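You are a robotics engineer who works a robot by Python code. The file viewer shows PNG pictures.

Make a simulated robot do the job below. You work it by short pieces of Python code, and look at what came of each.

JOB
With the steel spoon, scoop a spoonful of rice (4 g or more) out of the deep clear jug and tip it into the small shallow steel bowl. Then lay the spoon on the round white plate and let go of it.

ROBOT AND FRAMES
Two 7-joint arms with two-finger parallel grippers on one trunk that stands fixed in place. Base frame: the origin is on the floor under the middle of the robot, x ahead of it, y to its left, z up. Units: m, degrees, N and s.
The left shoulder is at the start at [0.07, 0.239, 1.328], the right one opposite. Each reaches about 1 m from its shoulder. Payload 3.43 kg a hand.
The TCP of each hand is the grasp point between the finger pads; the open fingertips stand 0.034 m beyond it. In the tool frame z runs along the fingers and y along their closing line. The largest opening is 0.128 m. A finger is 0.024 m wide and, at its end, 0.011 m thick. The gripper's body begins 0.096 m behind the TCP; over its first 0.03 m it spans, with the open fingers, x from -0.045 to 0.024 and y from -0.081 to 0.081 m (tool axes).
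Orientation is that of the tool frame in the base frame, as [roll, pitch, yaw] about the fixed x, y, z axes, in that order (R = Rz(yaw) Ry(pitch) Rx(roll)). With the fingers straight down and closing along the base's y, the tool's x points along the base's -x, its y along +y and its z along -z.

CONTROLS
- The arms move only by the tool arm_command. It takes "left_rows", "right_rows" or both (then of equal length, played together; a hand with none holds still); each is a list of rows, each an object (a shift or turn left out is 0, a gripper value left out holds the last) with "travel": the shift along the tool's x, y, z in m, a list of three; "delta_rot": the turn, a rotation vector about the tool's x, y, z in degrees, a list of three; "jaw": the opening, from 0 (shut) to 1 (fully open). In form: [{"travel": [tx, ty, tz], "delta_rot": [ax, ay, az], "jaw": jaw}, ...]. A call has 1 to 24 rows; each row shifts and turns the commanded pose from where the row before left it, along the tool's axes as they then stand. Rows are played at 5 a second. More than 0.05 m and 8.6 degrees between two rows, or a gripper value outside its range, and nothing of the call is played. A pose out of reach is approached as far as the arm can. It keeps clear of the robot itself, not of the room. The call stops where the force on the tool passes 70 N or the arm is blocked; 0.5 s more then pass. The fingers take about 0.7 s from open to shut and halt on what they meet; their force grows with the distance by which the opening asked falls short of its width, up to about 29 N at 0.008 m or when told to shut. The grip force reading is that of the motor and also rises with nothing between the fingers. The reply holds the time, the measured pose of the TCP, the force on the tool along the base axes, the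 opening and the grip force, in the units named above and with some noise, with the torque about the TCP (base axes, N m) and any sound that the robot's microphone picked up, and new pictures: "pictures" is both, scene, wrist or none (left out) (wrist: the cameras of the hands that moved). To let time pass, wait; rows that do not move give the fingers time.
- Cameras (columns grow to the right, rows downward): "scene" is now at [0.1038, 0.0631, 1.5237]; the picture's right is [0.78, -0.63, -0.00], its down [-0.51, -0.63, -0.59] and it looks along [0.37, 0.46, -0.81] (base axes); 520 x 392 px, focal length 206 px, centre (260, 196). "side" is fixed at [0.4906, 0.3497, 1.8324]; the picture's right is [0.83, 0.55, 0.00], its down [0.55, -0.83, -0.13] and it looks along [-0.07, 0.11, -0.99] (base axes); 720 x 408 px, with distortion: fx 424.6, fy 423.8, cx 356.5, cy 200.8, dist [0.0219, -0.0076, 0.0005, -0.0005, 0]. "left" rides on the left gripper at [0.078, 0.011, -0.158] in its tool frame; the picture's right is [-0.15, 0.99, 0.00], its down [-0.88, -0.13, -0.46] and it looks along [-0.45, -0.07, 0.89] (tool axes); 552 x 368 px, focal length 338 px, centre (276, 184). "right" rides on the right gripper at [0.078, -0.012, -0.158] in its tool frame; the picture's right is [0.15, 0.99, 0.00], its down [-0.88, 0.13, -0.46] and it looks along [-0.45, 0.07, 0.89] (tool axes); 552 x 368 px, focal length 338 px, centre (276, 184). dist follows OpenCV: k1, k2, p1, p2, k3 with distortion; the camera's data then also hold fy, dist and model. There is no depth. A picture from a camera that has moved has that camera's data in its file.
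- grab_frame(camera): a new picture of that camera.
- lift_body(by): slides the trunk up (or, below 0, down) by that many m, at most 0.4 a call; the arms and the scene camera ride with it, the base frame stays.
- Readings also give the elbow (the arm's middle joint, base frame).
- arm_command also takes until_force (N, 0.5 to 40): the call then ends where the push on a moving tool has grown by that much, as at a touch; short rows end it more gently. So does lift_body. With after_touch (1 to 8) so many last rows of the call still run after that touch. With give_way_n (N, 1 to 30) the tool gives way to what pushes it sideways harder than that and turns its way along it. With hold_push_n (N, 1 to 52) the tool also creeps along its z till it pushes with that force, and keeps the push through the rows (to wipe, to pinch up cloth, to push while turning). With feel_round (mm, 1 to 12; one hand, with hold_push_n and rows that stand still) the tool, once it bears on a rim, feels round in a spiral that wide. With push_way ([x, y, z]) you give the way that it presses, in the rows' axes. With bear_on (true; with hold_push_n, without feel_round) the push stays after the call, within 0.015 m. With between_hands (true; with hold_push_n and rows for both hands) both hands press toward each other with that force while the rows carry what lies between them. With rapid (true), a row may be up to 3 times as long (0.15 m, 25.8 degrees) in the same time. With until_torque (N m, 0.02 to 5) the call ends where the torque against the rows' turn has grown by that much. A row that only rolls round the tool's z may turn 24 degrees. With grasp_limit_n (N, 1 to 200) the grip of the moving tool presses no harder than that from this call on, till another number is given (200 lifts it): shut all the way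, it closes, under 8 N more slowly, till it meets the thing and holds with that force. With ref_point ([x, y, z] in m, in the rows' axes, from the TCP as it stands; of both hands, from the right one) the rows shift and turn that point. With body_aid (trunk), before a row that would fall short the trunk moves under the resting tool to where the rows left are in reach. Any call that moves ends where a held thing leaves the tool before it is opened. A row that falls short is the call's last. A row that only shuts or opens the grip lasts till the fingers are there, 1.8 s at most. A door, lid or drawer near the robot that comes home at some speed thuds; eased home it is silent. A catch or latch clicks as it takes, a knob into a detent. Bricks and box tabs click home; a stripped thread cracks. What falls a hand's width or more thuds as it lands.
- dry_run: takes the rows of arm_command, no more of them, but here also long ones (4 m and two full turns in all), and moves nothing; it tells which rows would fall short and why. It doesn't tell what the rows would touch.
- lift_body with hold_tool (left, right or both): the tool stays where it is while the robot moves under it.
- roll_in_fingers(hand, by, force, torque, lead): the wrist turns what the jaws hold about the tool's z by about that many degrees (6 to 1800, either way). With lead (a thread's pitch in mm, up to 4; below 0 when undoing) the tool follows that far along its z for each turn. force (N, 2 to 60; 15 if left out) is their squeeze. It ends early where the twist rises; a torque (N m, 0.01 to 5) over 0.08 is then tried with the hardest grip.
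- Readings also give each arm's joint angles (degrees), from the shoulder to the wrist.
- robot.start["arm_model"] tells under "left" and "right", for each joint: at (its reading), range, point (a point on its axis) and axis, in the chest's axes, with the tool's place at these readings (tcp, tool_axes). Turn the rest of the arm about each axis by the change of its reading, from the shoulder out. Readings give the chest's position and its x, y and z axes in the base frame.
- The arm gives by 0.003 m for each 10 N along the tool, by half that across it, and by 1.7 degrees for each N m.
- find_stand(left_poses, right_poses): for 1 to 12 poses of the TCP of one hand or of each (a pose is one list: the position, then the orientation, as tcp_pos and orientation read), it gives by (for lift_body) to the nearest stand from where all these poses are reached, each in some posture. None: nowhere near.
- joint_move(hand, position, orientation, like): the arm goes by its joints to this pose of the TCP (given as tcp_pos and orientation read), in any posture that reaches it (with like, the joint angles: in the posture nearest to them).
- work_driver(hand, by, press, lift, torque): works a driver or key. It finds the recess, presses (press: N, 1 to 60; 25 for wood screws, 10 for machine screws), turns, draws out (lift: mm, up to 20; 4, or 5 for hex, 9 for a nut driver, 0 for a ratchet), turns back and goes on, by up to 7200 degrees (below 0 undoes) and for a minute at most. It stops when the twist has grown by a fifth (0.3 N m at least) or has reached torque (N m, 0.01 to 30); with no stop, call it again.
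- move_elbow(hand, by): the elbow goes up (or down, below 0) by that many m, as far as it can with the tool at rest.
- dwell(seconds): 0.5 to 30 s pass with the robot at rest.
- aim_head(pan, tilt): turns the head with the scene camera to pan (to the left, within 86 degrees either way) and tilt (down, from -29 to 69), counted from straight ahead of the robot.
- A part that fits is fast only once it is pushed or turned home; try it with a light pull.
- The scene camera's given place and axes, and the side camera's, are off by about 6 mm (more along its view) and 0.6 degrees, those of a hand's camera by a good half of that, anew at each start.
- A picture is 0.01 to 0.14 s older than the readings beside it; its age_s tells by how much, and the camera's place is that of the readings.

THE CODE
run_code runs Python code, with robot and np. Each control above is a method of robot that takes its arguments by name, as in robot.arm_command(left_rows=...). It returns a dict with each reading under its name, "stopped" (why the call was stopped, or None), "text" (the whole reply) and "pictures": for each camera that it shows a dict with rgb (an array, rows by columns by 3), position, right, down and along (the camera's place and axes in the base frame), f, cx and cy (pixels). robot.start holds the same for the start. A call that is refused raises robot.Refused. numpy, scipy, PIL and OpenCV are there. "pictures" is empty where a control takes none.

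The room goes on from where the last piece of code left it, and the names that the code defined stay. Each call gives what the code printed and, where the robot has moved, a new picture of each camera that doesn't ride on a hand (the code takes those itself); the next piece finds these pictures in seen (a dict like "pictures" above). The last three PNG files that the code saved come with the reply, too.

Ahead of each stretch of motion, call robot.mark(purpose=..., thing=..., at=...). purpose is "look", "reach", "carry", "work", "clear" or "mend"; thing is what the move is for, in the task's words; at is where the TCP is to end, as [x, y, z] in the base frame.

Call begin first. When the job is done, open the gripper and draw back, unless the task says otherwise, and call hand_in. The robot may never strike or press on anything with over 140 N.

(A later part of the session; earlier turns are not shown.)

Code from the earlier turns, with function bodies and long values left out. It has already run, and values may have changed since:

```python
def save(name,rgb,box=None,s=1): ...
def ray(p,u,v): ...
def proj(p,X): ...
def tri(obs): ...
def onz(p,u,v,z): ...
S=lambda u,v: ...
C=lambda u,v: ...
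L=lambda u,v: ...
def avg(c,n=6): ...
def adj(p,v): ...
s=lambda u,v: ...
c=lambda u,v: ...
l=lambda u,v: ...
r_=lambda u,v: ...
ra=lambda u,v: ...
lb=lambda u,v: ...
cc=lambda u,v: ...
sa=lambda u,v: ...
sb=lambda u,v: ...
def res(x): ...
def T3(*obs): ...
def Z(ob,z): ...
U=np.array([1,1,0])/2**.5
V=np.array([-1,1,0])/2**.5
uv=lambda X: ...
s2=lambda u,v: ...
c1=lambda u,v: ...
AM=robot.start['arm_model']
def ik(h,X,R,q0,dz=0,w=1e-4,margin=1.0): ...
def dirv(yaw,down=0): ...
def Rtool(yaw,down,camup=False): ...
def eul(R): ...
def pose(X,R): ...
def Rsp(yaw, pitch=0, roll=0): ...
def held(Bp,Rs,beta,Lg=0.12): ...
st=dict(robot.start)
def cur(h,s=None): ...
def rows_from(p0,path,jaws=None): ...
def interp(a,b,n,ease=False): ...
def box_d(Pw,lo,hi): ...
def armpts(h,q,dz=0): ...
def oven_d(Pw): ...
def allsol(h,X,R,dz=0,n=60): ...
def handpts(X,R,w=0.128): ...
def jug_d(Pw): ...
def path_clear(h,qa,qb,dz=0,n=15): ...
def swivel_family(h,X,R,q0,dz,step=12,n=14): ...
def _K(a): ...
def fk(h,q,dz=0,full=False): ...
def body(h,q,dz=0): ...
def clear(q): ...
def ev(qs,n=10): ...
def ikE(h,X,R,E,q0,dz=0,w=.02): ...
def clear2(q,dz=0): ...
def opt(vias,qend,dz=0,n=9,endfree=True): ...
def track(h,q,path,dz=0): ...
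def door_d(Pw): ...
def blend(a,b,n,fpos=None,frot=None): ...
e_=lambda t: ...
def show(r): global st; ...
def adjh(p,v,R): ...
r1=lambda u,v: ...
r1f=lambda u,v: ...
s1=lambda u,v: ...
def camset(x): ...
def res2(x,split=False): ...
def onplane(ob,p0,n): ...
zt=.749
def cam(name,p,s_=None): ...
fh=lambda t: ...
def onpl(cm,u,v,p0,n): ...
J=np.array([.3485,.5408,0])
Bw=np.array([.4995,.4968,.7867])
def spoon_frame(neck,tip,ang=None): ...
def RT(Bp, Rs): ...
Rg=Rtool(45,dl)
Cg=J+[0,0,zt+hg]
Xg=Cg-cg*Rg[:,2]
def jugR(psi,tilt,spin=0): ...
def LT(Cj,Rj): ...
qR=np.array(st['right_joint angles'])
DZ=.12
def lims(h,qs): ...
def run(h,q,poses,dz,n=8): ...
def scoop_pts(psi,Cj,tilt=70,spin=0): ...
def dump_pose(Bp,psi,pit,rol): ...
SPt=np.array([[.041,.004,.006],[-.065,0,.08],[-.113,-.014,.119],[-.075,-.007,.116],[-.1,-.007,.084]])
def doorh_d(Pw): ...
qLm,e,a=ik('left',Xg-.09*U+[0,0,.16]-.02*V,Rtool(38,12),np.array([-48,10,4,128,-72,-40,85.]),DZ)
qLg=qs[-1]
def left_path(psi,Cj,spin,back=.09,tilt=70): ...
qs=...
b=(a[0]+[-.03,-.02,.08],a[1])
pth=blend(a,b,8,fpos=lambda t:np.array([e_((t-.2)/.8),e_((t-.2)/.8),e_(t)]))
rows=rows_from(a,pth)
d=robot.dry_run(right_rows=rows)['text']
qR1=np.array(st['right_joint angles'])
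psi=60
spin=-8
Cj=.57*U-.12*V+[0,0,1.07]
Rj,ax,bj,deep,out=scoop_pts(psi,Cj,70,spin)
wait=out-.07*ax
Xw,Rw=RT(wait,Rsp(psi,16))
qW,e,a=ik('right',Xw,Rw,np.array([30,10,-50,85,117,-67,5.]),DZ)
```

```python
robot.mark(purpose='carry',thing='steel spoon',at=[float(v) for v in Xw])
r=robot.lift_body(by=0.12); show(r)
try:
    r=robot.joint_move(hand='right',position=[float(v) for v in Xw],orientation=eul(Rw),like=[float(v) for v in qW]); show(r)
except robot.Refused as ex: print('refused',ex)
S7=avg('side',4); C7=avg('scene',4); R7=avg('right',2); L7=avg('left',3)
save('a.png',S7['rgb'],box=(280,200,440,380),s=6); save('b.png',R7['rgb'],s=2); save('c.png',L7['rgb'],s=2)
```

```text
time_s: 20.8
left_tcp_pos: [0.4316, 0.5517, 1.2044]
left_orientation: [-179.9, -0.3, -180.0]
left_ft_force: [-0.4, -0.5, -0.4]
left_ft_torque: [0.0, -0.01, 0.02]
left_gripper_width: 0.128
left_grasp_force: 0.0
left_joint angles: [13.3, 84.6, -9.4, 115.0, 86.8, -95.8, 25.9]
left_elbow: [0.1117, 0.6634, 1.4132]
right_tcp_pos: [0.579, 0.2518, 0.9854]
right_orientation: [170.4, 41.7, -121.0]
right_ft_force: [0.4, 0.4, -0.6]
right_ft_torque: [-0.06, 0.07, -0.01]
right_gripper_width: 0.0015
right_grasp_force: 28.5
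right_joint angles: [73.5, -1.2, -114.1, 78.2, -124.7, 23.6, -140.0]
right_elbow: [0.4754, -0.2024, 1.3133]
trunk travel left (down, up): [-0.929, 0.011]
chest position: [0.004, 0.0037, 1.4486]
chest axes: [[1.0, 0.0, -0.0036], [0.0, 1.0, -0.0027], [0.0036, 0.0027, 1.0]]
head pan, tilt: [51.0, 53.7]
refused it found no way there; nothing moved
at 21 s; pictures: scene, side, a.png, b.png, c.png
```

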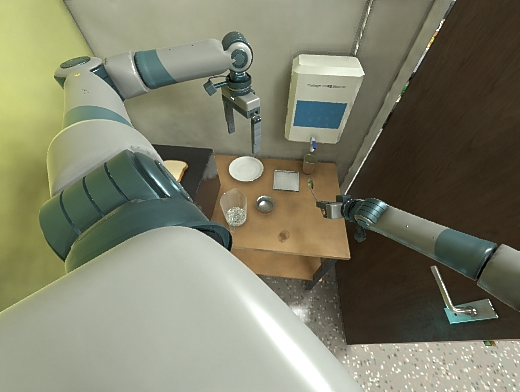

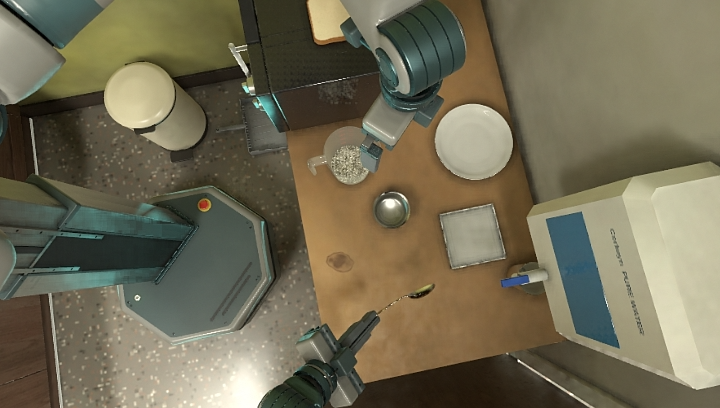

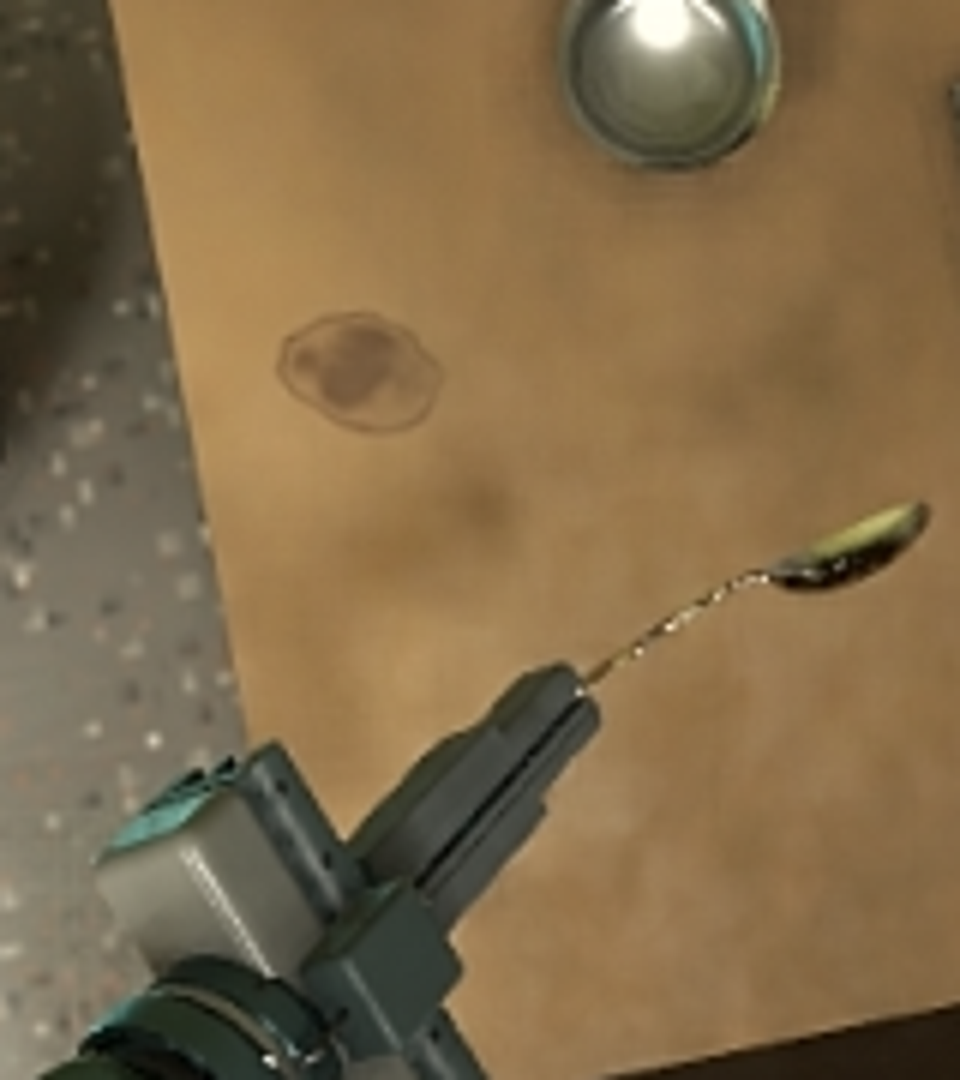

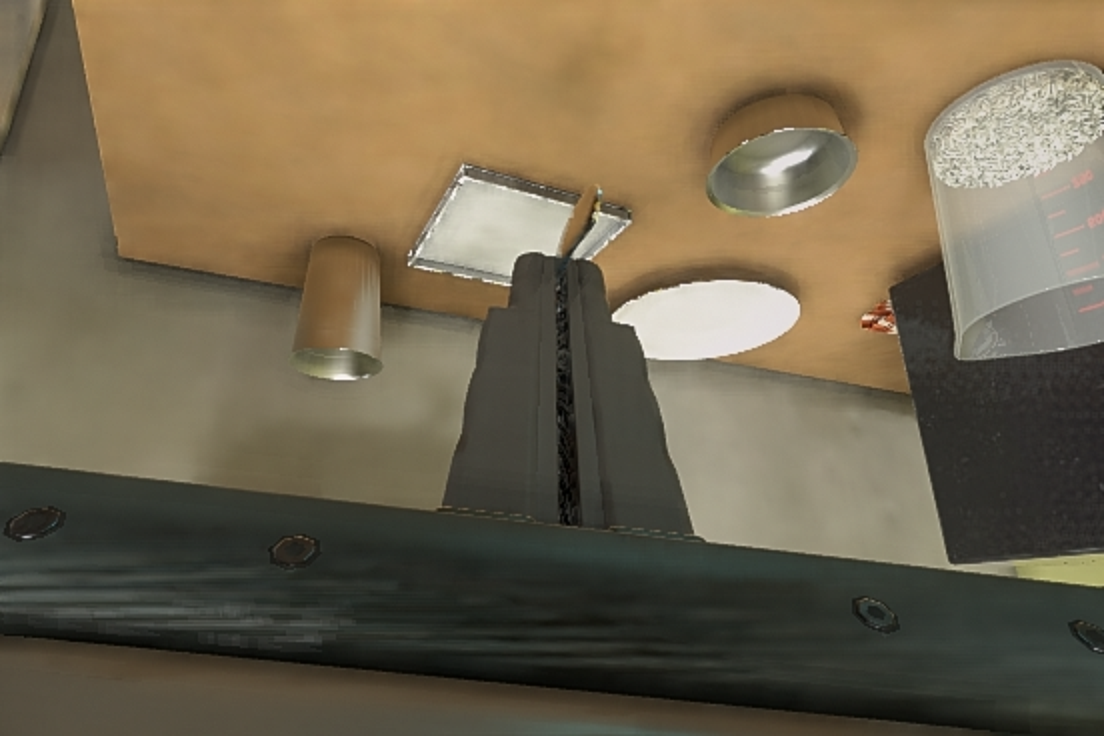

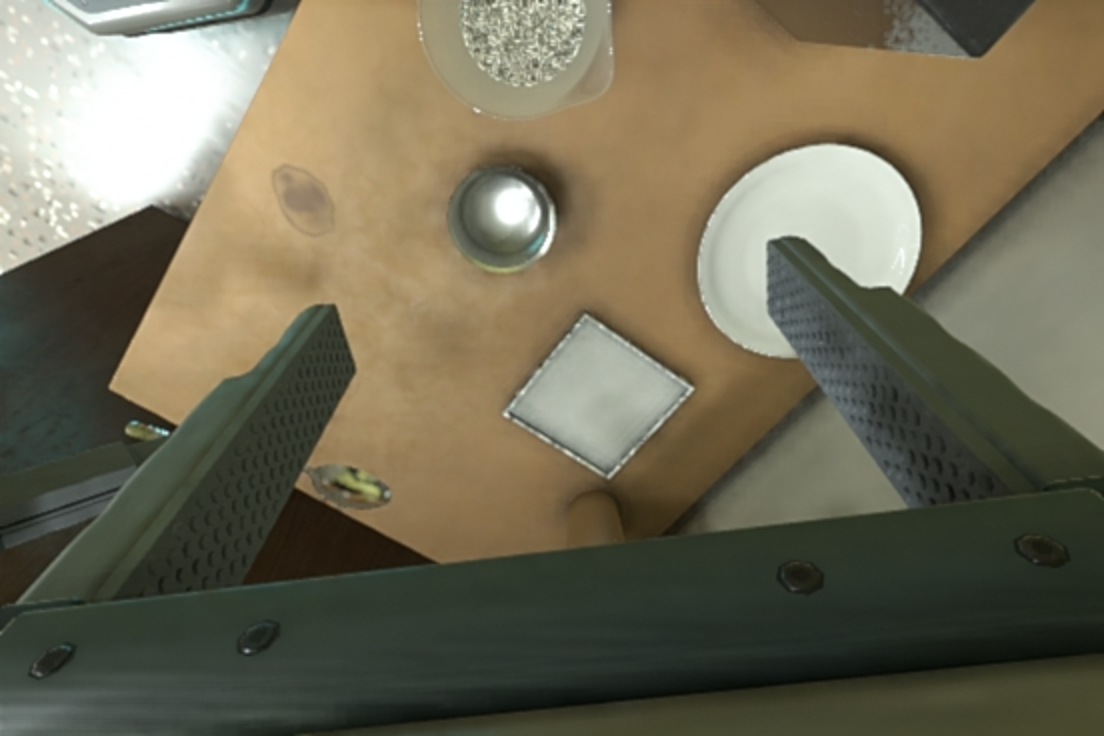

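```python
print(robot.find_stand(right_poses=[pose(Xw,Rw)])['text'])
a=cur('right')
key=[(Xw,Rw),RT(deep,Rsp(psi,24)),RT(deep+[0,0,.045],Rsp(psi,0)),RT(wait,Rsp(psi,0))]
pth=interp(a,key[0],12)+interp(key[0],key[1],4)+interp(key[1],key[2],4)+interp(key[2],key[3],4)
print(robot.dry_run(right_rows=rows_from(a,pth))['text'])
for dzd in [-.1,-.2,-.3]:
  for ps_ in [30,38]:
    ps=[dump_pose(Bw+[0,0,.10],ps_,0,0),dump_pose(Bw+[0,0,.05],ps_,12,0),dump_pose(Bw+[0,0,.02],ps_,20,10),dump_pose(Bw+[0,0,.015],ps_,20,70)]
    ps=[(X+[0,0,DZ-dzd],R) for X,R in ps]
    pth=interp(a,key[3],9)+interp(key[3],ps[0],6)+interp(ps[0],ps[1],2)+interp(ps[1],ps[2],2)+interp(ps[2],ps[3],4)
    print(dzd,ps_,robot.dry_run(right_rows=rows_from(a,pth))['text'][:300])
```

```text
by: 0.0
every row is in reach
-0.1 30 every row is in reach
-0.1 38 every row is in reach
-0.2 30 every row is in reach
-0.2 38 every row is in reach
-0.3 30 every row is in reach
-0.3 38 every row is in reach
at 21 s; pictures: scene, side
```

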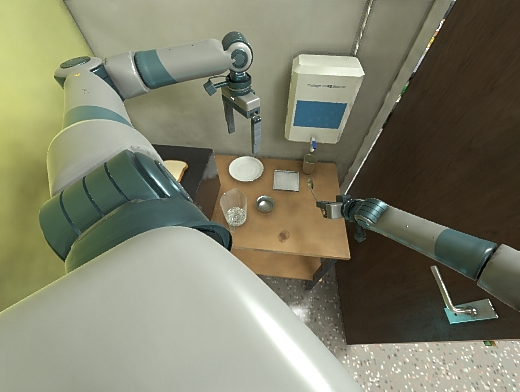

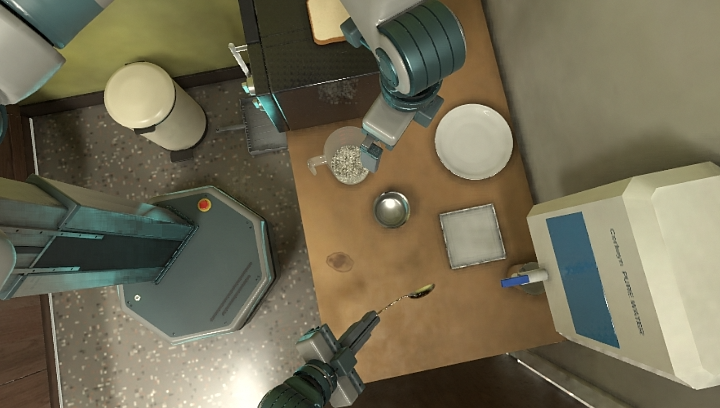

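```python
import copy
rng_save=copy.deepcopy(AM['right']['range'])
AM['right']['range'][6]=[-260,172]
def fam(X,R,dz,q0=[25,0,-45,80,-70,55,-175.]):
    qs=swivel_family('right',X,R,q0,dz,14,6); seen_=[]
    for q in qs:
        if seen_ and np.abs(q-seen_[-1]).max()<3: continue
        seen_.append(q); print('     ',np.round(q),np.round(body('right',q,dz)[4][3],2))
print('wait'); fam(*RT(wait,Rsp(psi,0)),DZ)
print('lift'); fam(*RT(deep+[0,0,.045],Rsp(psi,0)),DZ)
for dzd in [-.1,-.2]:
    print('level over bowl',dzd); fam(*dump_pose(Bw+[0,0,.10],38,0,0),dzd)
AM['right']['range']=rng_save
```

```text
wait
      [  48.   17.  -90.   80.  -12.   51. -220.] [ 0.38 -0.33  1.17]
      [  44.   17.  -82.   80.  -21.   52. -214.] [ 0.36 -0.33  1.15]
      [  40.   16.  -75.   80.  -30.   54. -208.] [ 0.34 -0.33  1.13]
      [  35.   14.  -67.   80.  -39.   58. -202.] [ 0.32 -0.32  1.11]
      [  31.   12.  -59.   80.  -47.   62. -197.] [ 0.3  -0.3   1.09]
      [  27.    9.  -51.   80.  -55.   66. -193.] [ 0.28 -0.28  1.08]
      [  23.    6.  -43.   80.  -63.   72. -190.] [ 0.26 -0.26  1.06]
      [  20.    2.  -35.   80.  -71.   78. -187.] [ 0.24 -0.23  1.05]
      [  17.   -3.  -28.   80.  -77.   85. -185.] [ 0.22 -0.2   1.05]
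      [  15.   -8.  -20.   80.  -84.   91. -184.] [ 0.21 -0.17  1.05]
      [  13.  -13.  -12.   80.  -91.   98. -184.] [ 0.19 -0.14  1.05]
      [  12.  -19.   -4.   80.  -98.  105. -184.] [ 0.19 -0.1   1.06]
      [  12.  -22.    1.   80. -103.  109. -185.] [ 0.18 -0.08  1.07]
lift
      [  49.    7.  -92.   63.   -9.   57. -224.] [ 0.39 -0.26  1.16]
      [  45.    7.  -84.   63.  -18.   58. -219.] [ 0.38 -0.26  1.15]
      [  41.    6.  -76.   63.  -28.   60. -214.] [ 0.36 -0.25  1.13]
      [  38.    5.  -68.   63.  -37.   63. -209.] [ 0.34 -0.25  1.11]
      [  34.    3.  -60.   63.  -46.   66. -205.] [ 0.32 -0.23  1.1 ]
      [  30.    1.  -52.   63.  -55.   70. -201.] [ 0.3  -0.22  1.09]
      [  27.   -2.  -43.   63.  -64.   75. -198.] [ 0.29 -0.2   1.08]
      [  24.   -6.  -35.   63.  -72.   80. -196.] [ 0.27 -0.18  1.07]
      [  22.   -9.  -26.   63.  -80.   86. -194.] [ 0.25 -0.15  1.07]
      [  20.  -14.  -18.   63.  -88.   91. -194.] [ 0.24 -0.13  1.07]
      [  19.  -18.  -10.   63.  -96.   97. -194.] [ 0.23 -0.1   1.07]
      [  19.  -22.   -2.   63. -104.  102. -195.] [ 0.23 -0.08  1.08]
level over bowl -0.1
      [  35.   -7.  -81.   71.  -18.   20. -228.] [ 0.32 -0.15  0.89]
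      [  33.   -7.  -77.   71.  -29.   21. -220.] [ 0.31 -0.15  0.88]
      [  30.   -8.  -73.   71.  -39.   23. -213.] [ 0.29 -0.15  0.87]
      [  28.   -9.  -68.   71.  -50.   25. -206.] [ 0.27 -0.14  0.86]
      [  24.  -11.  -63.   71.  -60.   29. -201.] [ 0.25 -0.13  0.85]
      [  21.  -13.  -57.   71.  -70.   34. -197.] [ 0.23 -0.12  0.85]
      [  17.  -16.  -50.   71.  -79.   39. -194.] [ 0.21 -0.1   0.84]
      [  13.  -19.  -43.   71.  -87.   45. -193.] [ 0.18 -0.08  0.84]
      [  10.  -22.  -37.   71.  -93.   51. -193.] [ 0.16 -0.06  0.85]
level over bowl -0.2
      [  42.   -5.  -81.   86.  -41.    7. -197.] [ 0.36 -0.17  0.82]
      [  41.   -5.  -79.   86.  -52.    9. -188.] [ 0.35 -0.17  0.81]
      [  39.   -6.  -76.   86.  -62.   11. -180.] [ 0.34 -0.16  0.8 ]
      [  36.   -7.  -72.   86.  -72.   15. -173.] [ 0.32 -0.16  0.79]
      [  32.   -8.  -67.   86.  -81.   20. -168.] [ 0.3  -0.15  0.78]
      [  26.  -11.  -60.   86.  -89.   27. -167.] [ 0.27 -0.13  0.76]
      [  21.  -14.  -53.   86.  -95.   35. -167.] [ 0.23 -0.11  0.75]
      [  16.  -18.  -46.   86. -101.   43. -169.] [ 0.2  -0.08  0.75]
      [  12.  -22.  -41.   86. -105.   49. -171.] [ 0.18 -0.06  0.75]
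at 21 s; pictures: none, as the robot has not moved
```

```python
a=cur('right')
print(np.round(fk('right',st['right_joint angles'],DZ)[0],3),a[0])
for nm,tg in [('wait16',(Xw,Rw)),('wait0',RT(wait,Rsp(psi,0))),('lift',RT(deep+[0,0,.045],Rsp(psi,0))),('wait-15',RT(wait,Rsp(psi,-15)))]:
    pth=interp(a,tg,24); print(nm,robot.dry_run(right_rows=rows_from(a,pth))['text'][:400])
    o=track('right',st['right_joint angles'],[(X+fk('right',st['right_joint angles'],DZ)[0]-a[0],R) for X,R in pth],DZ); print([ (np.round(q).tolist(),round(e,3)) for q,e in o[3::5]])
print(robot.dry_run(right_rows=[{'delta_rot':[0,0,-8]}]*24)['text'][:300])
print(robot.dry_run(right_rows=[{'delta_rot':[0,0,15]}]*24)['text'][:300])
```

```text
[0.575 0.25  0.986] [0.579  0.2518 0.9854]
wait16 every row is in reach
[([78.0, 1.0, -119.0, 81.0, -95.0, 14.0, -154.0], np.float64(0.0)), ([60.0, 10.0, -89.0, 84.0, -86.0, 36.0, -172.0], np.float64(0.0)), ([40.0, 9.0, -59.0, 87.0, -90.0, 60.0, -172.0], np.float64(0.003)), ([36.0, 11.0, -56.0, 89.0, -77.0, 61.0, -169.0], np.float64(0.0)), ([30.0, 13.0, -53.0, 93.0, -66.0, 60.0, -164.0], np.float64(0.0))]
wait0 every row is in reach
[([79.0, 1.0, -122.0, 80.0, -88.0, 9.0, -162.0], np.float64(0.0)), ([48.0, 9.0, -75.0, 81.0, -90.0, 45.0, -172.0], np.float64(0.233)), ([32.0, 5.0, -49.0, 81.0, -90.0, 66.0, -172.0], np.float64(0.318)), ([21.0, -3.0, -29.0, 81.0, -90.0, 83.0, -172.0], np.float64(0.292)), ([13.0, -12.0, -13.0, 81.0, -90.0, 97.0, -172.0], np.float64(0.194))]
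lift every row is in reach
[([77.0, -0.0, -120.0, 78.0, -84.0, 11.0, -168.0], np.float64(0.0)), ([47.0, 6.0, -72.0, 76.0, -90.0, 46.0, -172.0], np.float64(0.301)), ([33.0, -0.0, -48.0, 72.0, -90.0, 66.0, -172.0], np.float64(0.41)), ([25.0, -7.0, -31.0, 68.0, -90.0, 81.0, -172.0], np.float64(0.42)), ([19.0, -14.0, -16.0, 64.0, -90.0, 93.0, -172.0], np.float64(0.369))]
wait-15 every row is in reach
[([72.0, 3.0, -113.0, 79.0, -89.0, 15.0, -171.0], np.float64(0.0)), ([42.0, 7.0, -66.0, 78.0, -90.0, 49.0, -172.0], np.float64(0.461)), ([28.0, -0.0, -40.0, 74.0, -90.0, 71.0, -172.0], np.float64(0.614)), ([20.0, -9.0, -21.0, 69.0, -90.0, 90.0, -172.0], np.float64(0.651)), ([16.0, -17.0, -6.0, 64.0, -90.0, 105.0, -172.0], np.float64(0.613))]
right hand would fall short: row 13, 14, 15, 16, 17, 18, 19, 20, 21, 22, 23, 24 (row 13: joint 5, 7 at its end (1 is at the shoulder); short by 0.001 m and 7.0 degrees; another posture of the arm reaches the last pose; with body_aid the robot looks for a place from which the rows are in reach)
every row is in reach
at 21 s; pictures: scene, side
```

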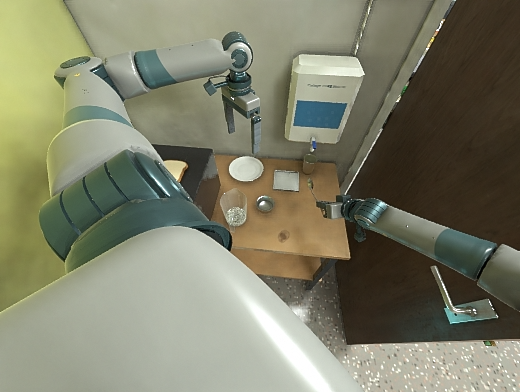

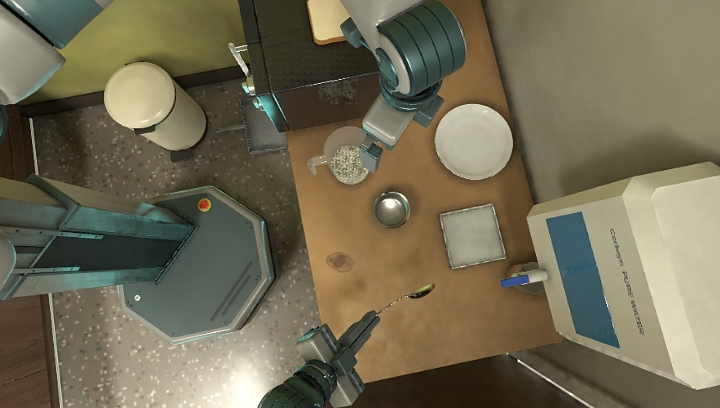

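```python
def fam2(X,R,dz,q0=[70,5,-130,80,-140,-55,-75.]):
    qs=swivel_family('right',X,R,q0,dz,12,6); last=None
    for q in qs:
        if last is not None and np.abs(q-last).max()<3: continue
        last=q; b=body('right',q,dz); print('     ',np.round(q),np.round(b[4][3],2),'door',round(door_d(b[3]),3),'err',round(np.linalg.norm(b[0]-X),3))
print('wait16'); fam2(Xw,Rw,DZ)
print('wait0'); fam2(*RT(wait,Rsp(psi,0)),DZ)
print('deep'); fam2(*RT(deep,Rsp(psi,24)),DZ)
for dzd in [0,-.08]:
    print('level over bowl',dzd); fam2(*dump_pose(Bw+[0,0,.10],38,0,0),dzd,[60,-15,-130,60,-140,-45,-90.])
    print('tipped',dzd); fam2(*dump_pose(Bw+[0,0,.015],38,20,70),dzd,[60,-15,-130,60,-150,-25,-20.])
```

```text
wait16
      [  88.    2. -146.   92. -119.  -56.  -75.] [ 0.5  -0.24  1.41] door 0.067 err 0.0
      [  85.    7. -139.   92. -127.  -50.  -70.] [ 0.49 -0.27  1.38] door 0.053 err 0.0
      [  82.   10. -133.   92. -135.  -46.  -65.] [ 0.49 -0.29  1.36] door 0.055 err 0.0
      [  79.   13. -128.   92. -142.  -43.  -60.] [ 0.48 -0.31  1.34] door 0.058 err 0.0
      [  76.   15. -123.   92. -150.  -40.  -54.] [ 0.47 -0.32  1.32] door 0.065 err 0.0
      [  72.   16. -118.   92. -158.  -39.  -48.] [ 0.46 -0.33  1.31] door 0.069 err 0.0
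      [  71.   17. -115.   92. -163.  -38.  -44.] [ 0.46 -0.34  1.3 ] door 0.072 err 0.0
wait0
      [  78.    1. -146.   80. -123.  -68.  -86.] [ 0.48 -0.23  1.33] door 0.085 err 0.0
      [  77.    3. -143.   80. -126.  -65.  -84.] [ 0.48 -0.24  1.32] door 0.078 err 0.0
      [  74.    6. -136.   80. -133.  -61.  -80.] [ 0.48 -0.26  1.31] door 0.073 err 0.0
      [  71.    9. -130.   80. -141.  -58.  -76.] [ 0.47 -0.28  1.29] door 0.077 err 0.0
      [  68.   11. -124.   80. -148.  -55.  -71.] [ 0.46 -0.3   1.27] door 0.082 err 0.0
      [  64.   13. -117.   80. -156.  -53.  -66.] [ 0.45 -0.31  1.25] door 0.089 err 0.0
      [  61.   14. -112.   80. -163.  -51.  -61.] [ 0.43 -0.32  1.23] door 0.094 err 0.0
deep
      [  82.   -5. -146.   75. -123.  -55.  -59.] [ 0.49 -0.18  1.36] door 0.113 err 0.0
      [  80.   -3. -143.   75. -127.  -53.  -57.] [ 0.49 -0.2   1.35] door 0.106 err 0.0
      [  78.   -0. -137.   75. -135.  -49.  -53.] [ 0.48 -0.21  1.33] door 0.094 err 0.0
      [  75.    2. -131.   75. -143.  -46.  -49.] [ 0.48 -0.23  1.32] door 0.085 err 0.0
      [  73.    4. -126.   75. -152.  -44.  -43.] [ 0.47 -0.25  1.3 ] door 0.082 err 0.0
      [  70.    6. -120.   75. -160.  -42.  -38.] [ 0.47 -0.26  1.28] door 0.082 err 0.0
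level over bowl 0
      [  55.  -22. -142.   48.  -99.  -55.  -97.] [ 0.37 -0.06  1.08] door 0.281 err 0.0
      [  54.  -21. -138.   48. -104.  -53.  -96.] [ 0.37 -0.07  1.08] door 0.277 err 0.0
      [  52.  -19. -131.   48. -111.  -50.  -95.] [ 0.37 -0.08  1.06] door 0.272 err 0.0
      [  50.  -17. -125.   48. -119.  -47.  -93.] [ 0.36 -0.09  1.05] door 0.269 err 0.0
      [  47.  -16. -119.   48. -128.  -44.  -90.] [ 0.36 -0.1   1.04] door 0.268 err 0.0
      [  45.  -14. -112.   48. -137.  -41.  -87.] [ 0.35 -0.1   1.03] door 0.27 err 0.0
      [  42.  -14. -106.   48. -146.  -39.  -83.] [ 0.34 -0.11  1.02] door 0.274 err 0.0
      [  40.  -13. -101.   48. -156.  -38.  -79.] [ 0.33 -0.11  1.01] door 0.279 err 0.0
      [  38.  -13.  -96.   48. -163.  -37.  -75.] [ 0.32 -0.11  1.  ] door 0.285 err 0.0
tipped 0
      [  72.  -22. -138.   60.  -92.  -32.  -20.] [ 0.43 -0.06  1.18] door 0.241 err 0.0
      [  70.  -20. -134.   60.  -98.  -29.  -19.] [ 0.43 -0.07  1.17] door 0.233 err 0.0
      [  67.  -18. -128.   60. -105.  -25.  -17.] [ 0.43 -0.08  1.15] door 0.225 err 0.0
      [  65.  -16. -123.   60. -114.  -22.  -14.] [ 0.43 -0.09  1.14] door 0.22 err 0.0
      [  62.  -15. -118.   60. -123.  -19.  -10.] [ 0.42 -0.1   1.12] door 0.218 err 0.0
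      [  60.  -14. -114.   60. -132.  -17.   -4.] [ 0.42 -0.11  1.11] door 0.217 err 0.0
      [  59.  -13. -111.   60. -142.  -15.    2.] [ 0.41 -0.11  1.1 ] door 0.217 err 0.0
      [  57.  -13. -108.   60. -151.  -14.    9.] [ 0.41 -0.11  1.1 ] door 0.218 err 0.0
      [  56.  -12. -105.   60. -161.  -13.   16.] [ 0.4  -0.12  1.09] door 0.219 err 0.0
level over bowl -0.08
      [  69.  -22. -143.   67.  -83.  -57. -107.] [ 0.43 -0.06  1.09] door 0.244 err 0.0
      [  65.  -17. -134.   67.  -92.  -49. -108.] [ 0.42 -0.09  1.06] door 0.225 err 0.0
      [  62.  -15. -128.   67.  -99.  -44. -107.] [ 0.42 -0.11  1.04] door 0.216 err 0.0
      [  59.  -12. -121.   67. -107.  -39. -105.] [ 0.41 -0.12  1.02] door 0.212 err 0.0
      [  55.  -11. -115.   67. -115.  -35. -103.] [ 0.4  -0.13  1.  ] door 0.211 err 0.0
      [  52.   -9. -110.   67. -124.  -31.  -99.] [ 0.39 -0.14  0.98] door 0.212 err 0.0
      [  49.   -9. -105.   67. -133.  -28.  -94.] [ 0.38 -0.14  0.97] door 0.216 err 0.0
      [  47.   -8. -101.   67. -142.  -26.  -89.] [ 0.37 -0.15  0.95] door 0.222 err 0.0
      [  44.   -8.  -97.   67. -151.  -24.  -83.] [ 0.36 -0.15  0.94] door 0.229 err 0.0
      [  42.   -7.  -93.   67. -160.  -23.  -77.] [ 0.35 -0.15  0.93] door 0.236 err 0.0
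tipped -0.08
      [  80.  -18. -130.   73.  -84.  -26.  -29.] [ 0.46 -0.08  1.16] door 0.204 err 0.0
      [  76.  -15. -124.   73.  -90.  -21.  -30.] [ 0.46 -0.1   1.13] door 0.192 err 0.0
      [  72.  -13. -117.   73.  -97.  -15.  -29.] [ 0.46 -0.11  1.11] door 0.184 err 0.0
      [  69.  -12. -113.   73. -105.  -11.  -25.] [ 0.45 -0.12  1.09] door 0.181 err 0.0
      [  67.  -11. -109.   73. -114.   -8.  -20.] [ 0.45 -0.13  1.07] door 0.18 err 0.0
      [  66.  -10. -107.   73. -123.   -7.  -13.] [ 0.44 -0.13  1.07] door 0.18 err 0.0
      [  65.  -10. -106.   73. -132.   -6.   -5.] [ 0.44 -0.13  1.06] door 0.181 err 0.0
      [  64.  -10. -104.   73. -141.   -5.    3.] [ 0.44 -0.14  1.06] door 0.181 err 0.0
      [  63.  -10. -104.   73. -150.   -4.   11.] [ 0.44 -0.14  1.05] door 0.182 err 0.0
      [  63.   -9. -103.   73. -159.   -4.   19.] [ 0.44 -0.14  1.05] door 0.182 err 0.0
      [  62.   -9. -102.   73. -163.   -4.   23.] [ 0.44 -0.14  1.05] door 0.182 err 0.0
at 21 s; pictures: none, as the robot has not moved
```

```python
def worst_door(W,dz):
    S_=np.array([.0697,-.2393,1.327+dz]); d=np.linalg.norm(W-S_); n_=(W-S_)/d
    la,lb=.4297,.3385
    if d>la+lb: return -1,d
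    a_=(d*d+la*la-lb*lb)/(2*d); r_=np.sqrt(la*la-a_*a_); e1=np.cross(n_,[0,0,1]); e1/=np.linalg.norm(e1); e2=np.cross(n_,e1)
    th=np.linspace(0,2*np.pi,72)[:,None]; E=S_+a_*n_+r_*(np.cos(th)*e1+np.sin(th)*e2)
    return door_d(np.r_[E,(E+W)/2]),d
print(worst_door(cur('right')[0]-.236*cur('right')[1][:,2],DZ),worst_door(np.array([.6262,.0217,1.2724]),0))
def left_path(psi,Cj,spin,back=.12,tilt=70):
    Rj=jugR(psi,tilt,spin); end=np.array(Cj)-back*Rj[:,2]; out_=[]
    for t in np.arange(1,25)/24:
        hz=e_((t-.08)/.8); C=Cg+(end-Cg)*np.array([hz,hz,0])+[0,0,(end[2]-Cg[2])*e_(t/.6)]
        ty=e_((t-.2)/.7); tt=e_((t-.3)/.7)
        out_.append(LT(C,jugR(135+(psi-135)*ty,tilt*tt,spin*ty)))
    return out_
for psi,cx,cy,cz,spin in [(60,.48,.42,1.08,-8),(60,.48,.42,1.14,-8),(50,.50,.41,1.08,-8),(50,.50,.41,1.14,-8),(40,.52,.40,1.08,-8),(40,.52,.40,1.12,-15),(30,.56,.38,1.08,-8),(50,.52,.39,1.03,-8),(40,.55,.37,1.02,-8)]:
    Cj=np.array([cx,cy,cz]); Rj,ax,bj,deep,out=scoop_pts(psi,Cj,70,spin); wait=out-.09*ax
    o=track('left',qLg,left_path(psi,Cj,spin)+[LT(Cj,Rj)],DZ); qs=[a for a,_ in o]
    X,R,H,A,p=body('left',qs[-1],DZ)
    ws=[worst_door(X-.236*R[:,2],DZ) for X,R in [RT(wait,Rsp(psi,16)),RT(wait,Rsp(psi,0)),RT(deep,Rsp(psi,24)),RT(deep+[0,0,.045],Rsp(psi,0))]]
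    print(psi,Cj,spin,'L',np.round(qs[-1]),round(max(e for _,e in o),3),'oven',round(min(oven_d(body('left',q,DZ)[3]) for q in qs),3),round(min(oven_d(body('left',q,DZ)[2]) for q in qs[6:]),3),lims('left',qs),'\n      R door',np.round(ws,3).T.tolist())
```

```text
(np.float64(0.11078801322295984), np.float64(0.6417641927456363)) (np.float64(0.04628902366812623), np.float64(0.6170854154815199))
60 [0.48 0.42 1.08] -8 L [-38.  49.  12. 120. -82.   5.  54.] 0.0 oven 0.081 0.015 [ 26.  33. 127.  24.  78.  78.  59.] 
      R door [[0.096, 0.133, 0.144, 0.185], [0.631, 0.676, 0.683, 0.72]]
60 [0.48 0.42 1.14] -8 L [-50.  66.  15. 127. -66. -11.  50.] 0.0 oven 0.116 0.042 [ 16.  33. 128.  16.  78.  74.  60.] 
      R door [[0.078, 0.105, 0.118, 0.147], [0.603, 0.643, 0.653, 0.686]]
50 [0.5  0.41 1.08] -8 L [-30.  44.  15. 114. -69.  25.  39.] 0.0 oven 0.084 0.036 [ 29.  33. 132.  25.  78.  74.  59.] 
      R door [[0.087, 0.118, 0.123, 0.158], [0.596, 0.644, 0.65, 0.689]]
50 [0.5  0.41 1.14] -8 L [-37.  57.  17. 121. -62.  13.  43.] 0.0 oven 0.114 0.052 [ 24.  33. 130.  17.  78.  74.  60.] 
      R door [[0.07, 0.094, 0.101, 0.126], [0.566, 0.609, 0.619, 0.654]]
40 [0.52 0.4  1.08] -8 L [-22.  46.  12. 106. -61.  37.  31.] 0.0 oven 0.084 0.055 [ 32.  32. 135.  26.  78.  64.  59.] 
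      R door [[0.087, 0.116, 0.116, 0.147], [0.568, 0.618, 0.623, 0.664]]
40 [0.52 0.4  1.12] -15 L [-26.  62.   9. 112. -57.  27.  38.] 0.0 oven 0.101 0.053 [ 28.  32. 137.  21.  78.  70.  60.] 
      R door [[0.076, 0.1, 0.101, 0.127], [0.547, 0.593, 0.601, 0.639]]
30 [0.56 0.38 1.08] -8 L [ -8.  50.   1.  97. -54.  45.  26.] 0.0 oven 0.086 0.07 [ 35.  32. 137.  27.  78.  55.  59.] 
      R door [[0.088, 0.116, 0.111, 0.141], [0.556, 0.606, 0.61, 0.652]]
50 [0.52 0.39 1.03] -8 L [-23.  37.  11. 107. -73.  29.  36.] 0.0 oven 0.057 0.036 [ 34.  32. 135.  32.  78.  71.  59.] 
      R door [[0.094, 0.134, 0.136, 0.184], [0.629, 0.679, 0.682, 0.724]]
40 [0.55 0.37 1.02] -8 L [-13.  38.   7.  99. -67.  40.  28.] 0.0 oven 0.056 0.055 [ 35.  32. 138.  34.  78.  61.  59.] 
      R door [[0.091, 0.128, 0.125, 0.168], [0.609, 0.662, 0.664, 0.708]]
at 21 s; pictures: none, as the robot has not moved
```

```python
dl=12; hg=.06; cg=.018
Rg=Rtool(45,dl); Cg=J+[0,0,zt+hg]; Xg=Cg-cg*Rg[:,2]
qs,e=run('left',qLm,[(Xg-.11*U+[0,0,.05],Rg),(Xg,Rg)],DZ); qLg=qs[-1]; print(np.round(qLg),min(oven_d(body('left',q,DZ)[3]) for q in qs))
for psi,cx,cy,cz,spin in [(55,.52,.40,1.0,-30),(55,.52,.40,1.0,-45),(55,.52,.40,.96,-45),(55,.52,.40,.96,-60),(45,.54,.38,.98,-45),(65,.49,.40,.98,-45),(65,.49,.40,1.0,-30),(55,.52,.38,.96,-45),(70,.47,.39,.98,-35)]:
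    Cj=np.array([cx,cy,cz]); Rj,ax,bj,deep,out=scoop_pts(psi,Cj,70,spin); wait=out-.09*ax
    o=track('left',qLg,left_path(psi,Cj,spin)+[LT(Cj,Rj)],DZ); qs=[a for a,_ in o]
    X,R,H,A,p=body('left',qs[-1],DZ)
    ws=[worst_door(X-.236*R[:,2],DZ) for X,R in [RT(wait,Rsp(psi,16)),RT(wait,Rsp(psi,0)),RT(deep,Rsp(psi,24)),RT(deep+[0,0,.045],Rsp(psi,0))]]
    ov=[oven_d(body('left',q,DZ)[3]) for q in qs]
    print(psi,Cj,spin,'L',np.round(qs[-1]),round(max(e for _,e in o),3),'oven',round(min(ov),3),np.argmin(ov),round(min(oven_d(body('left',q,DZ)[2]) for q in qs[6:]),3),lims('left',qs),'\n      R door',np.round(ws,3).T.tolist())
```

```text
[-28.  11.   5.  86. -95. -40. 124.] 0.1396706623711227
55 [0.52 0.4  1.  ] -30 L [ -20.   50.    4.  110. -101.   34.   68.] 0.0 oven 0.027 11 0.001 [ 34.  32. 134.  34.  63.  66.  49.] 
      R door [[0.099, 0.145, 0.148, 0.209], [0.649, 0.701, 0.702, 0.745]]
55 [0.52 0.4  1.  ] -45 L [ -11.   57.   -3.  112. -108.   48.   81.] 0.0 oven 0.021 11 0.0 [ 33.  32. 129.  32.  56.  57.  49.] 
      R door [[0.099, 0.145, 0.148, 0.209], [0.649, 0.701, 0.702, 0.745]]
55 [0.52 0.4  0.96] -45 L [  69.   76. -119.  107. -164.    4.  159.] 0.0 oven 0.004 11 0.0 [35. 32. 17. 37.  0. 75.  0.] 
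      R door [[0.119, 0.179, 0.179, -1.0], [0.674, 0.728, 0.727, 0.772]]
55 [0.52 0.4  0.96] -60 L [ 104.   65. -147.  110. -111.    8.  117.] 0.303 oven 0.002 10 0.0 [34. 32.  0. 34.  0. 75.  0.] 
      R door [[0.119, 0.179, 0.179, -1.0], [0.674, 0.728, 0.727, 0.772]]
45 [0.54 0.38 0.98] -45 L [  91.   69. -141.  104. -164.   -5.  160.] 0.0 oven 0.023 11 0.006 [36. 32.  4. 40.  0. 75.  0.] 
      R door [[0.098, 0.141, 0.136, 0.189], [0.626, 0.682, 0.681, 0.727]]
65 [0.49 0.4  0.98] -45 L [  30.   81.  -75.  118. -164.   18.  159.] 0.0 oven 0.014 11 0.0 [31. 32. 28. 26.  0. 75.  0.] 
      R door [[0.119, 0.183, 0.187, -1.0], [0.688, 0.738, 0.737, 0.78]]
65 [0.49 0.4  1.  ] -30 L [ -27.   46.    7.  118. -123.   31.   91.] 0.0 oven 0.027 11 0.0 [ 31.  32. 133.  26.  41.  76.  49.] 
      R door [[0.108, 0.163, 0.169, 0.252], [0.676, 0.725, 0.725, 0.767]]
55 [0.52 0.38 0.96] -45 L [  66.   75. -114.  109. -164.    7.  159.] 0.0 oven 0.009 11 0.0 [35. 32. 18. 35.  0. 75.  0.] 
      R door [[0.108, 0.163, 0.161, 0.245], [0.666, 0.721, 0.718, 0.764]]
70 [0.47 0.39 0.98] -35 L [ -29.   57.   -4.  122. -152.   26.  127.] 0.0 oven 0.017 12 0.0 [ 30.  32. 106.  22.  12.  75.  33.] 
      R door [[0.121, 0.189, 0.192, -1.0], [0.695, 0.745, 0.742, 0.785]]
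at 21 s; pictures: none, as the robot has not moved
```

```python
psi=62; spin=-8; Cj=np.array([.485,.335,1.08])
Rj,ax,bj,deep,out=scoop_pts(psi,Cj,70,spin); wait=out-.07*ax
Xw,Rw=RT(wait,Rsp(psi,16)); print(wait,Xw,worst_door(Xw-.236*Rw[:,2],DZ))
qR1=np.array(st['right_joint angles']); moved=False
for like in [[30,8,-50,90,113,-65,16],[22,0,-33,90,98,-78,24],[40,12,-68,90,130,-55,5]]:
    qW,e,a_=ik('right',Xw,Rw,np.array(like,float),DZ)
    bs=[body('right',qR1+(qW-qR1)*t,DZ) for t in np.linspace(0,1,25)]
    print(np.round(qW),'door',round(min(door_d(b[3]) for b in bs),3),'dh',round(min(doorh_d(b[2]) for b in bs),3),'low',round(min(b[0][2] for b in bs),3))
    try:
        robot.mark(purpose='carry',thing='steel spoon',at=[float(v) for v in Xw])
        r=robot.joint_move(hand='right',position=[float(v) for v in Xw],orientation=eul(Rw),like=[float(v) for v in qW]); show(r); moved=True; break
    except robot.Refused as ex: print('refused',ex)
```

```text
[0.4595 0.2871 1.121 ] [0.4201 0.1602 1.1354] (np.float64(0.05017882482083228), np.float64(0.5721116328481751))
[ 30.  12. -50.  94. 112. -64.  19.] door 0.11 dh 0.1 low 0.986
refused it found no way there; nothing moved
[ 22.   3. -35.  94.  99. -79.  23.] door 0.11 dh 0.1 low 0.986
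refused it found no way there; nothing moved
[ 41.  19. -68.  94. 128. -51.  10.] door 0.101 dh 0.1 low 0.986
refused it found no way there; nothing moved
at 21 s; pictures: scene, side
```

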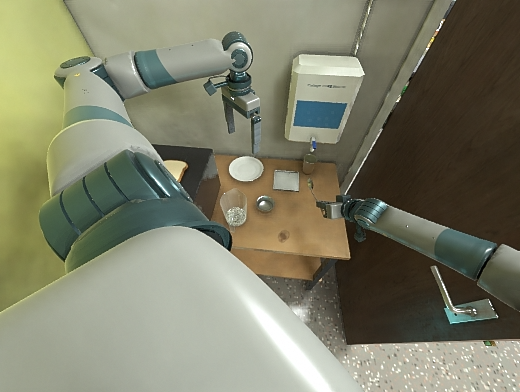

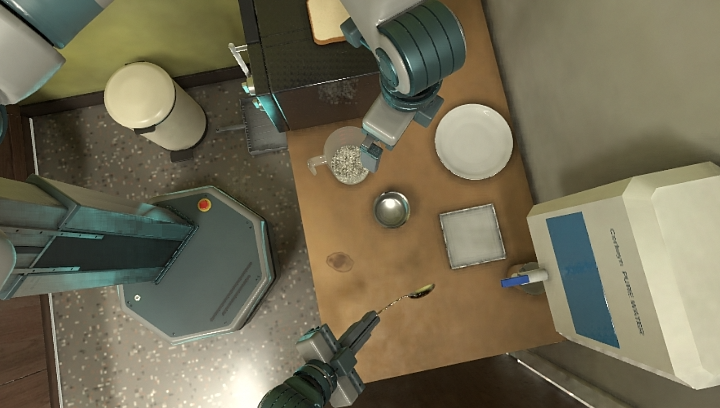

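```python
qW=ik('right',Xw,Rw,np.array([28,10,-46,92,109,-67,20.]),DZ)[0]
offR=cur('right')[0]-fk('right',qR1,DZ)[0]
def jm(h,q,off):
    X,R=fk(h,q,DZ)
    try:
        r=robot.joint_move(hand=h,position=[float(v) for v in X+off],orientation=eul(R),like=[float(v) for v in q]); show(r); return True
    except robot.Refused as ex: print('refused',np.round(q),ex); return False
for t in [.6,.5,.4,.28]:
    q=qR1+(qW-qR1)*t
    if jm('right',q,offR): print('done t',t,np.round(q)); break
```

```text
refused [ 46.   6. -73.  88.  15. -31. -44.] it found no way there; nothing moved
refused [ 51.   5. -80.  86.  -8. -22. -60.] it found no way there; nothing moved
refused [ 55.   3. -87.  85. -31. -13. -76.] it found no way there; nothing moved
time_s: 24.4
left_tcp_pos: [0.4319, 0.5517, 1.2048]
left_orientation: [-179.9, -0.3, 179.9]
left_ft_force: [-0.2, -1.1, -0.1]
left_ft_torque: [-0.03, 0.02, 0.04]
left_gripper_width: 0.128
left_grasp_force: 0.1
left_joint angles: [13.6, 84.3, -9.5, 114.9, 86.7, -96.1, 25.9]
left_elbow: [0.1136, 0.6649, 1.4123]
right_tcp_pos: [0.537, 0.337, 1.1311]
right_orientation: [104.0, -53.1, 161.6]
right_ft_force: [0.5, -0.7, -0.8]
right_ft_torque: [-0.01, 0.03, 0.01]
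right_gripper_width: 0.0015
right_grasp_force: 28.7
right_joint angles: [61.0, 2.2, -95.5, 82.8, -60.8, -2.1, -93.5]
right_elbow: [0.446, -0.2229, 1.2355]
trunk travel left (down, up): [-0.929, 0.011]
chest position: [0.0036, 0.0034, 1.4483]
chest axes: [[1.0, 0.0, -0.0033], [0.0, 1.0, -0.0025], [0.0033, 0.0025, 1.0]]
head pan, tilt: [51.0, 53.7]
done t 0.28 [ 61.   2. -95.  83. -59.  -2. -95.]
at 24 s; pictures: scene, side
```

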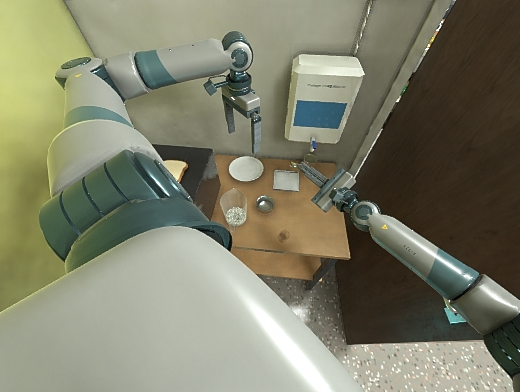

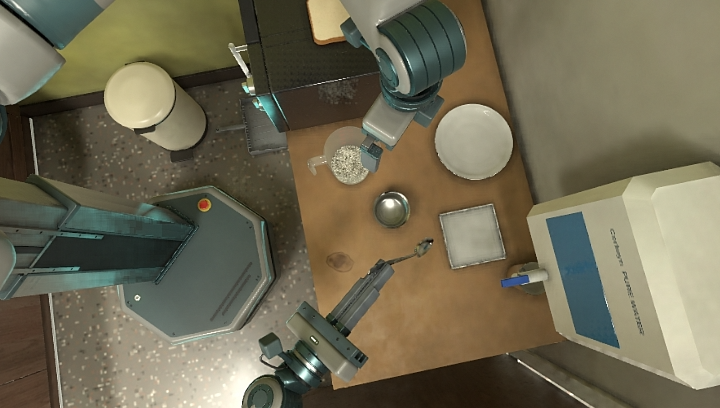

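```python
tcur=.28
for leg in range(4):
    for t in [1.0,.85,.72,.62,.52,.42]:
        if t<=tcur+.05: continue
        if jm('right',qR1+(qW-qR1)*t,offR): tcur=t; print('done t',t); break
    else: break
    if tcur==1.0: break
print(tcur)
```

```text
refused [ 28.  10. -46.  94. 109. -67.  20.] it found no way there; nothing moved
refused [ 35.   9. -56.  92.  74. -54.  -4.] it found no way there; nothing moved
refused [ 41.   7. -65.  90.  43. -42. -24.] it found no way there; nothing moved
refused [ 45.   6. -72.  88.  20. -33. -41.] it found no way there; nothing moved
time_s: 27.7
left_tcp_pos: [0.4319, 0.5519, 1.2047]
left_orientation: [-179.9, -0.3, 179.9]
left_ft_force: [-0.8, 0.7, -0.7]
left_ft_torque: [0.01, 0.02, 0.03]
left_gripper_width: 0.128
left_grasp_force: 0.0
left_joint angles: [13.5, 84.3, -9.5, 114.8, 86.6, -96.0, 25.8]
left_elbow: [0.1136, 0.6649, 1.4123]
right_tcp_pos: [0.6314, 0.2762, 1.1241]
right_orientation: [-102.0, -20.4, -28.4]
right_ft_force: [0.1, 0.1, -0.6]
right_ft_torque: [-0.04, 0.01, -0.05]
right_gripper_width: 0.0015
right_grasp_force: 29.0
right_joint angles: [50.1, 5.1, -79.7, 86.8, -5.1, -23.8, -54.3]
right_elbow: [0.4046, -0.2463, 1.181]
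trunk travel left (down, up): [-0.929, 0.011]
chest position: [0.0055, 0.0036, 1.4491]
chest axes: [[1.0, 0.0, -0.0032], [0.0, 1.0, -0.0025], [0.0032, 0.0025, 1.0]]
head pan, tilt: [51.0, 53.7]
done t 0.52
refused [ 28.  10. -46.  94. 109. -67.  20.] it found no way there; nothing moved
time_s: 31.1
left_tcp_pos: [0.4317, 0.5517, 1.2047]
left_orientation: [-179.9, -0.3, 179.9]
left_ft_force: [0.0, 0.1, 0.4]
left_ft_torque: [0.0, 0.01, 0.0]
left_gripper_width: 0.128
left_grasp_force: 0.0
left_joint angles: [13.7, 84.2, -9.6, 114.7, 86.6, -96.2, 25.7]
left_elbow: [0.115, 0.6668, 1.4073]
right_tcp_pos: [0.506, 0.2085, 1.0494]
right_orientation: [128.6, 41.8, -147.8]
right_ft_force: [0.4, 0.0, -0.3]
right_ft_torque: [-0.03, 0.04, 0.0]
right_gripper_width: 0.0015
right_grasp_force: 29.1
right_joint angles: [34.4, 8.5, -56.1, 91.9, 73.4, -54.1, -3.6]
right_elbow: [0.3244, -0.2744, 1.1055]
trunk travel left (down, up): [-0.929, 0.011]
chest position: [0.0038, 0.0025, 1.4483]
chest axes: [[1.0, 0.0, -0.0028], [0.0, 1.0, -0.0021], [0.0028, 0.0021, 1.0]]
head pan, tilt: [51.0, 53.7]
done t 0.85
time_s: 33.2
left_tcp_pos: [0.4318, 0.5517, 1.2048]
left_orientation: [-179.9, -0.3, 179.9]
left_ft_force: [0.3, 0.3, 0.0]
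left_ft_torque: [-0.01, 0.02, -0.01]
left_gripper_width: 0.128
left_grasp_force: 0.1
left_joint angles: [13.8, 84.2, -9.6, 114.7, 86.6, -96.2, 25.7]
left_elbow: [0.115, 0.6668, 1.4073]
right_tcp_pos: [0.4231, 0.1615, 1.1354]
right_orientation: [92.0, -2.5, -155.6]
right_ft_force: [-0.4, 0.0, 0.3]
right_ft_torque: [-0.04, -0.02, 0.03]
right_gripper_width: 0.0015
right_grasp_force: 29.3
right_joint angles: [27.6, 10.5, -46.3, 94.4, 108.7, -67.4, 20.1]
right_elbow: [0.2874, -0.2946, 1.0819]
trunk travel left (down, up): [-0.929, 0.011]
chest position: [0.0037, 0.0023, 1.4483]
chest axes: [[1.0, 0.0, -0.0028], [0.0, 1.0, -0.002], [0.0028, 0.002, 1.0]]
head pan, tilt: [51.0, 53.7]
done t 1.0
1.0
at 33 s; pictures: scene, side
```

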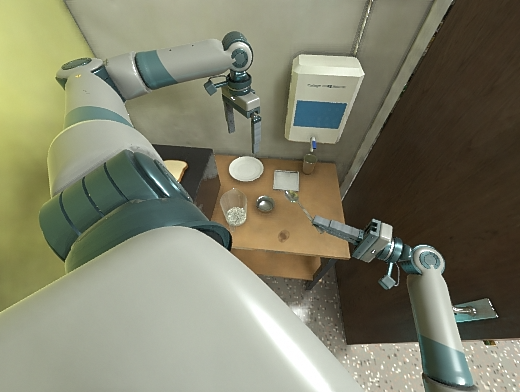

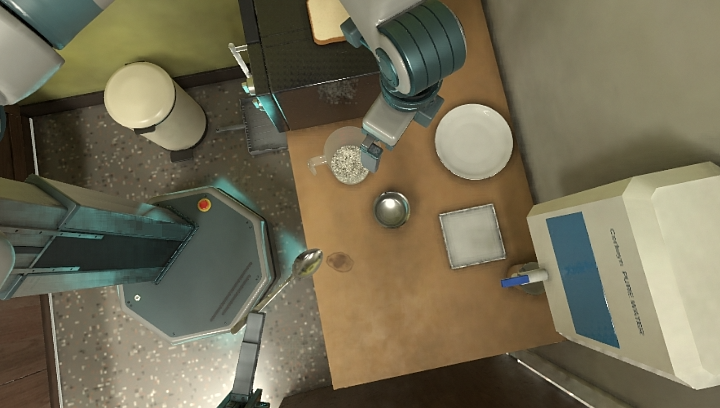

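```python
S8=avg('side',5); C8=avg('scene',5); L8=avg('left',4); R8=avg('right',2)
save('a.png',S8['rgb'],box=(225,235,335,355),s=9); save('b.png',C8['rgb'],box=(270,175,360,250),s=13); save('c.png',L8['rgb'],s=2)
X,R=cur('right'); cS,cC,cL=cam('side',S8),cam('scene',C8),cam('left',L8)
for nm,p in [('tip',[-.113,-.014,.119]),('neck',[-.065,0,.08]),('end',[.041,.004,.006]),('f1',[.012,.008,.034]),('f2',[-.012,.008,.034])]:
    Pw=X+R@p; print(nm,(proj(cS,Pw)[0]-[225,235])*9,(proj(cC,Pw)[0]-[270,175])*13,proj(cL,Pw)[0]*2)
```

```text
tip [1012.3058  318.329 ] [361.0124 147.6898] [ 28.3288 427.026 ]
neck [714.282  493.5693] [456.1904 297.505 ] [-162.5497  410.7237]
end [ 36.9843 828.7476] [639.5312 770.2666] [-595.1892  309.519 ]
f1 [229.6316 692.9081] [553.3844 600.7871] [-472.8808  334.9404]
f2 [365.6453 713.7015] [586.3497 516.6851] [-396.7165  382.9161]
at 33 s; pictures: a.png, b.png, c.png
```

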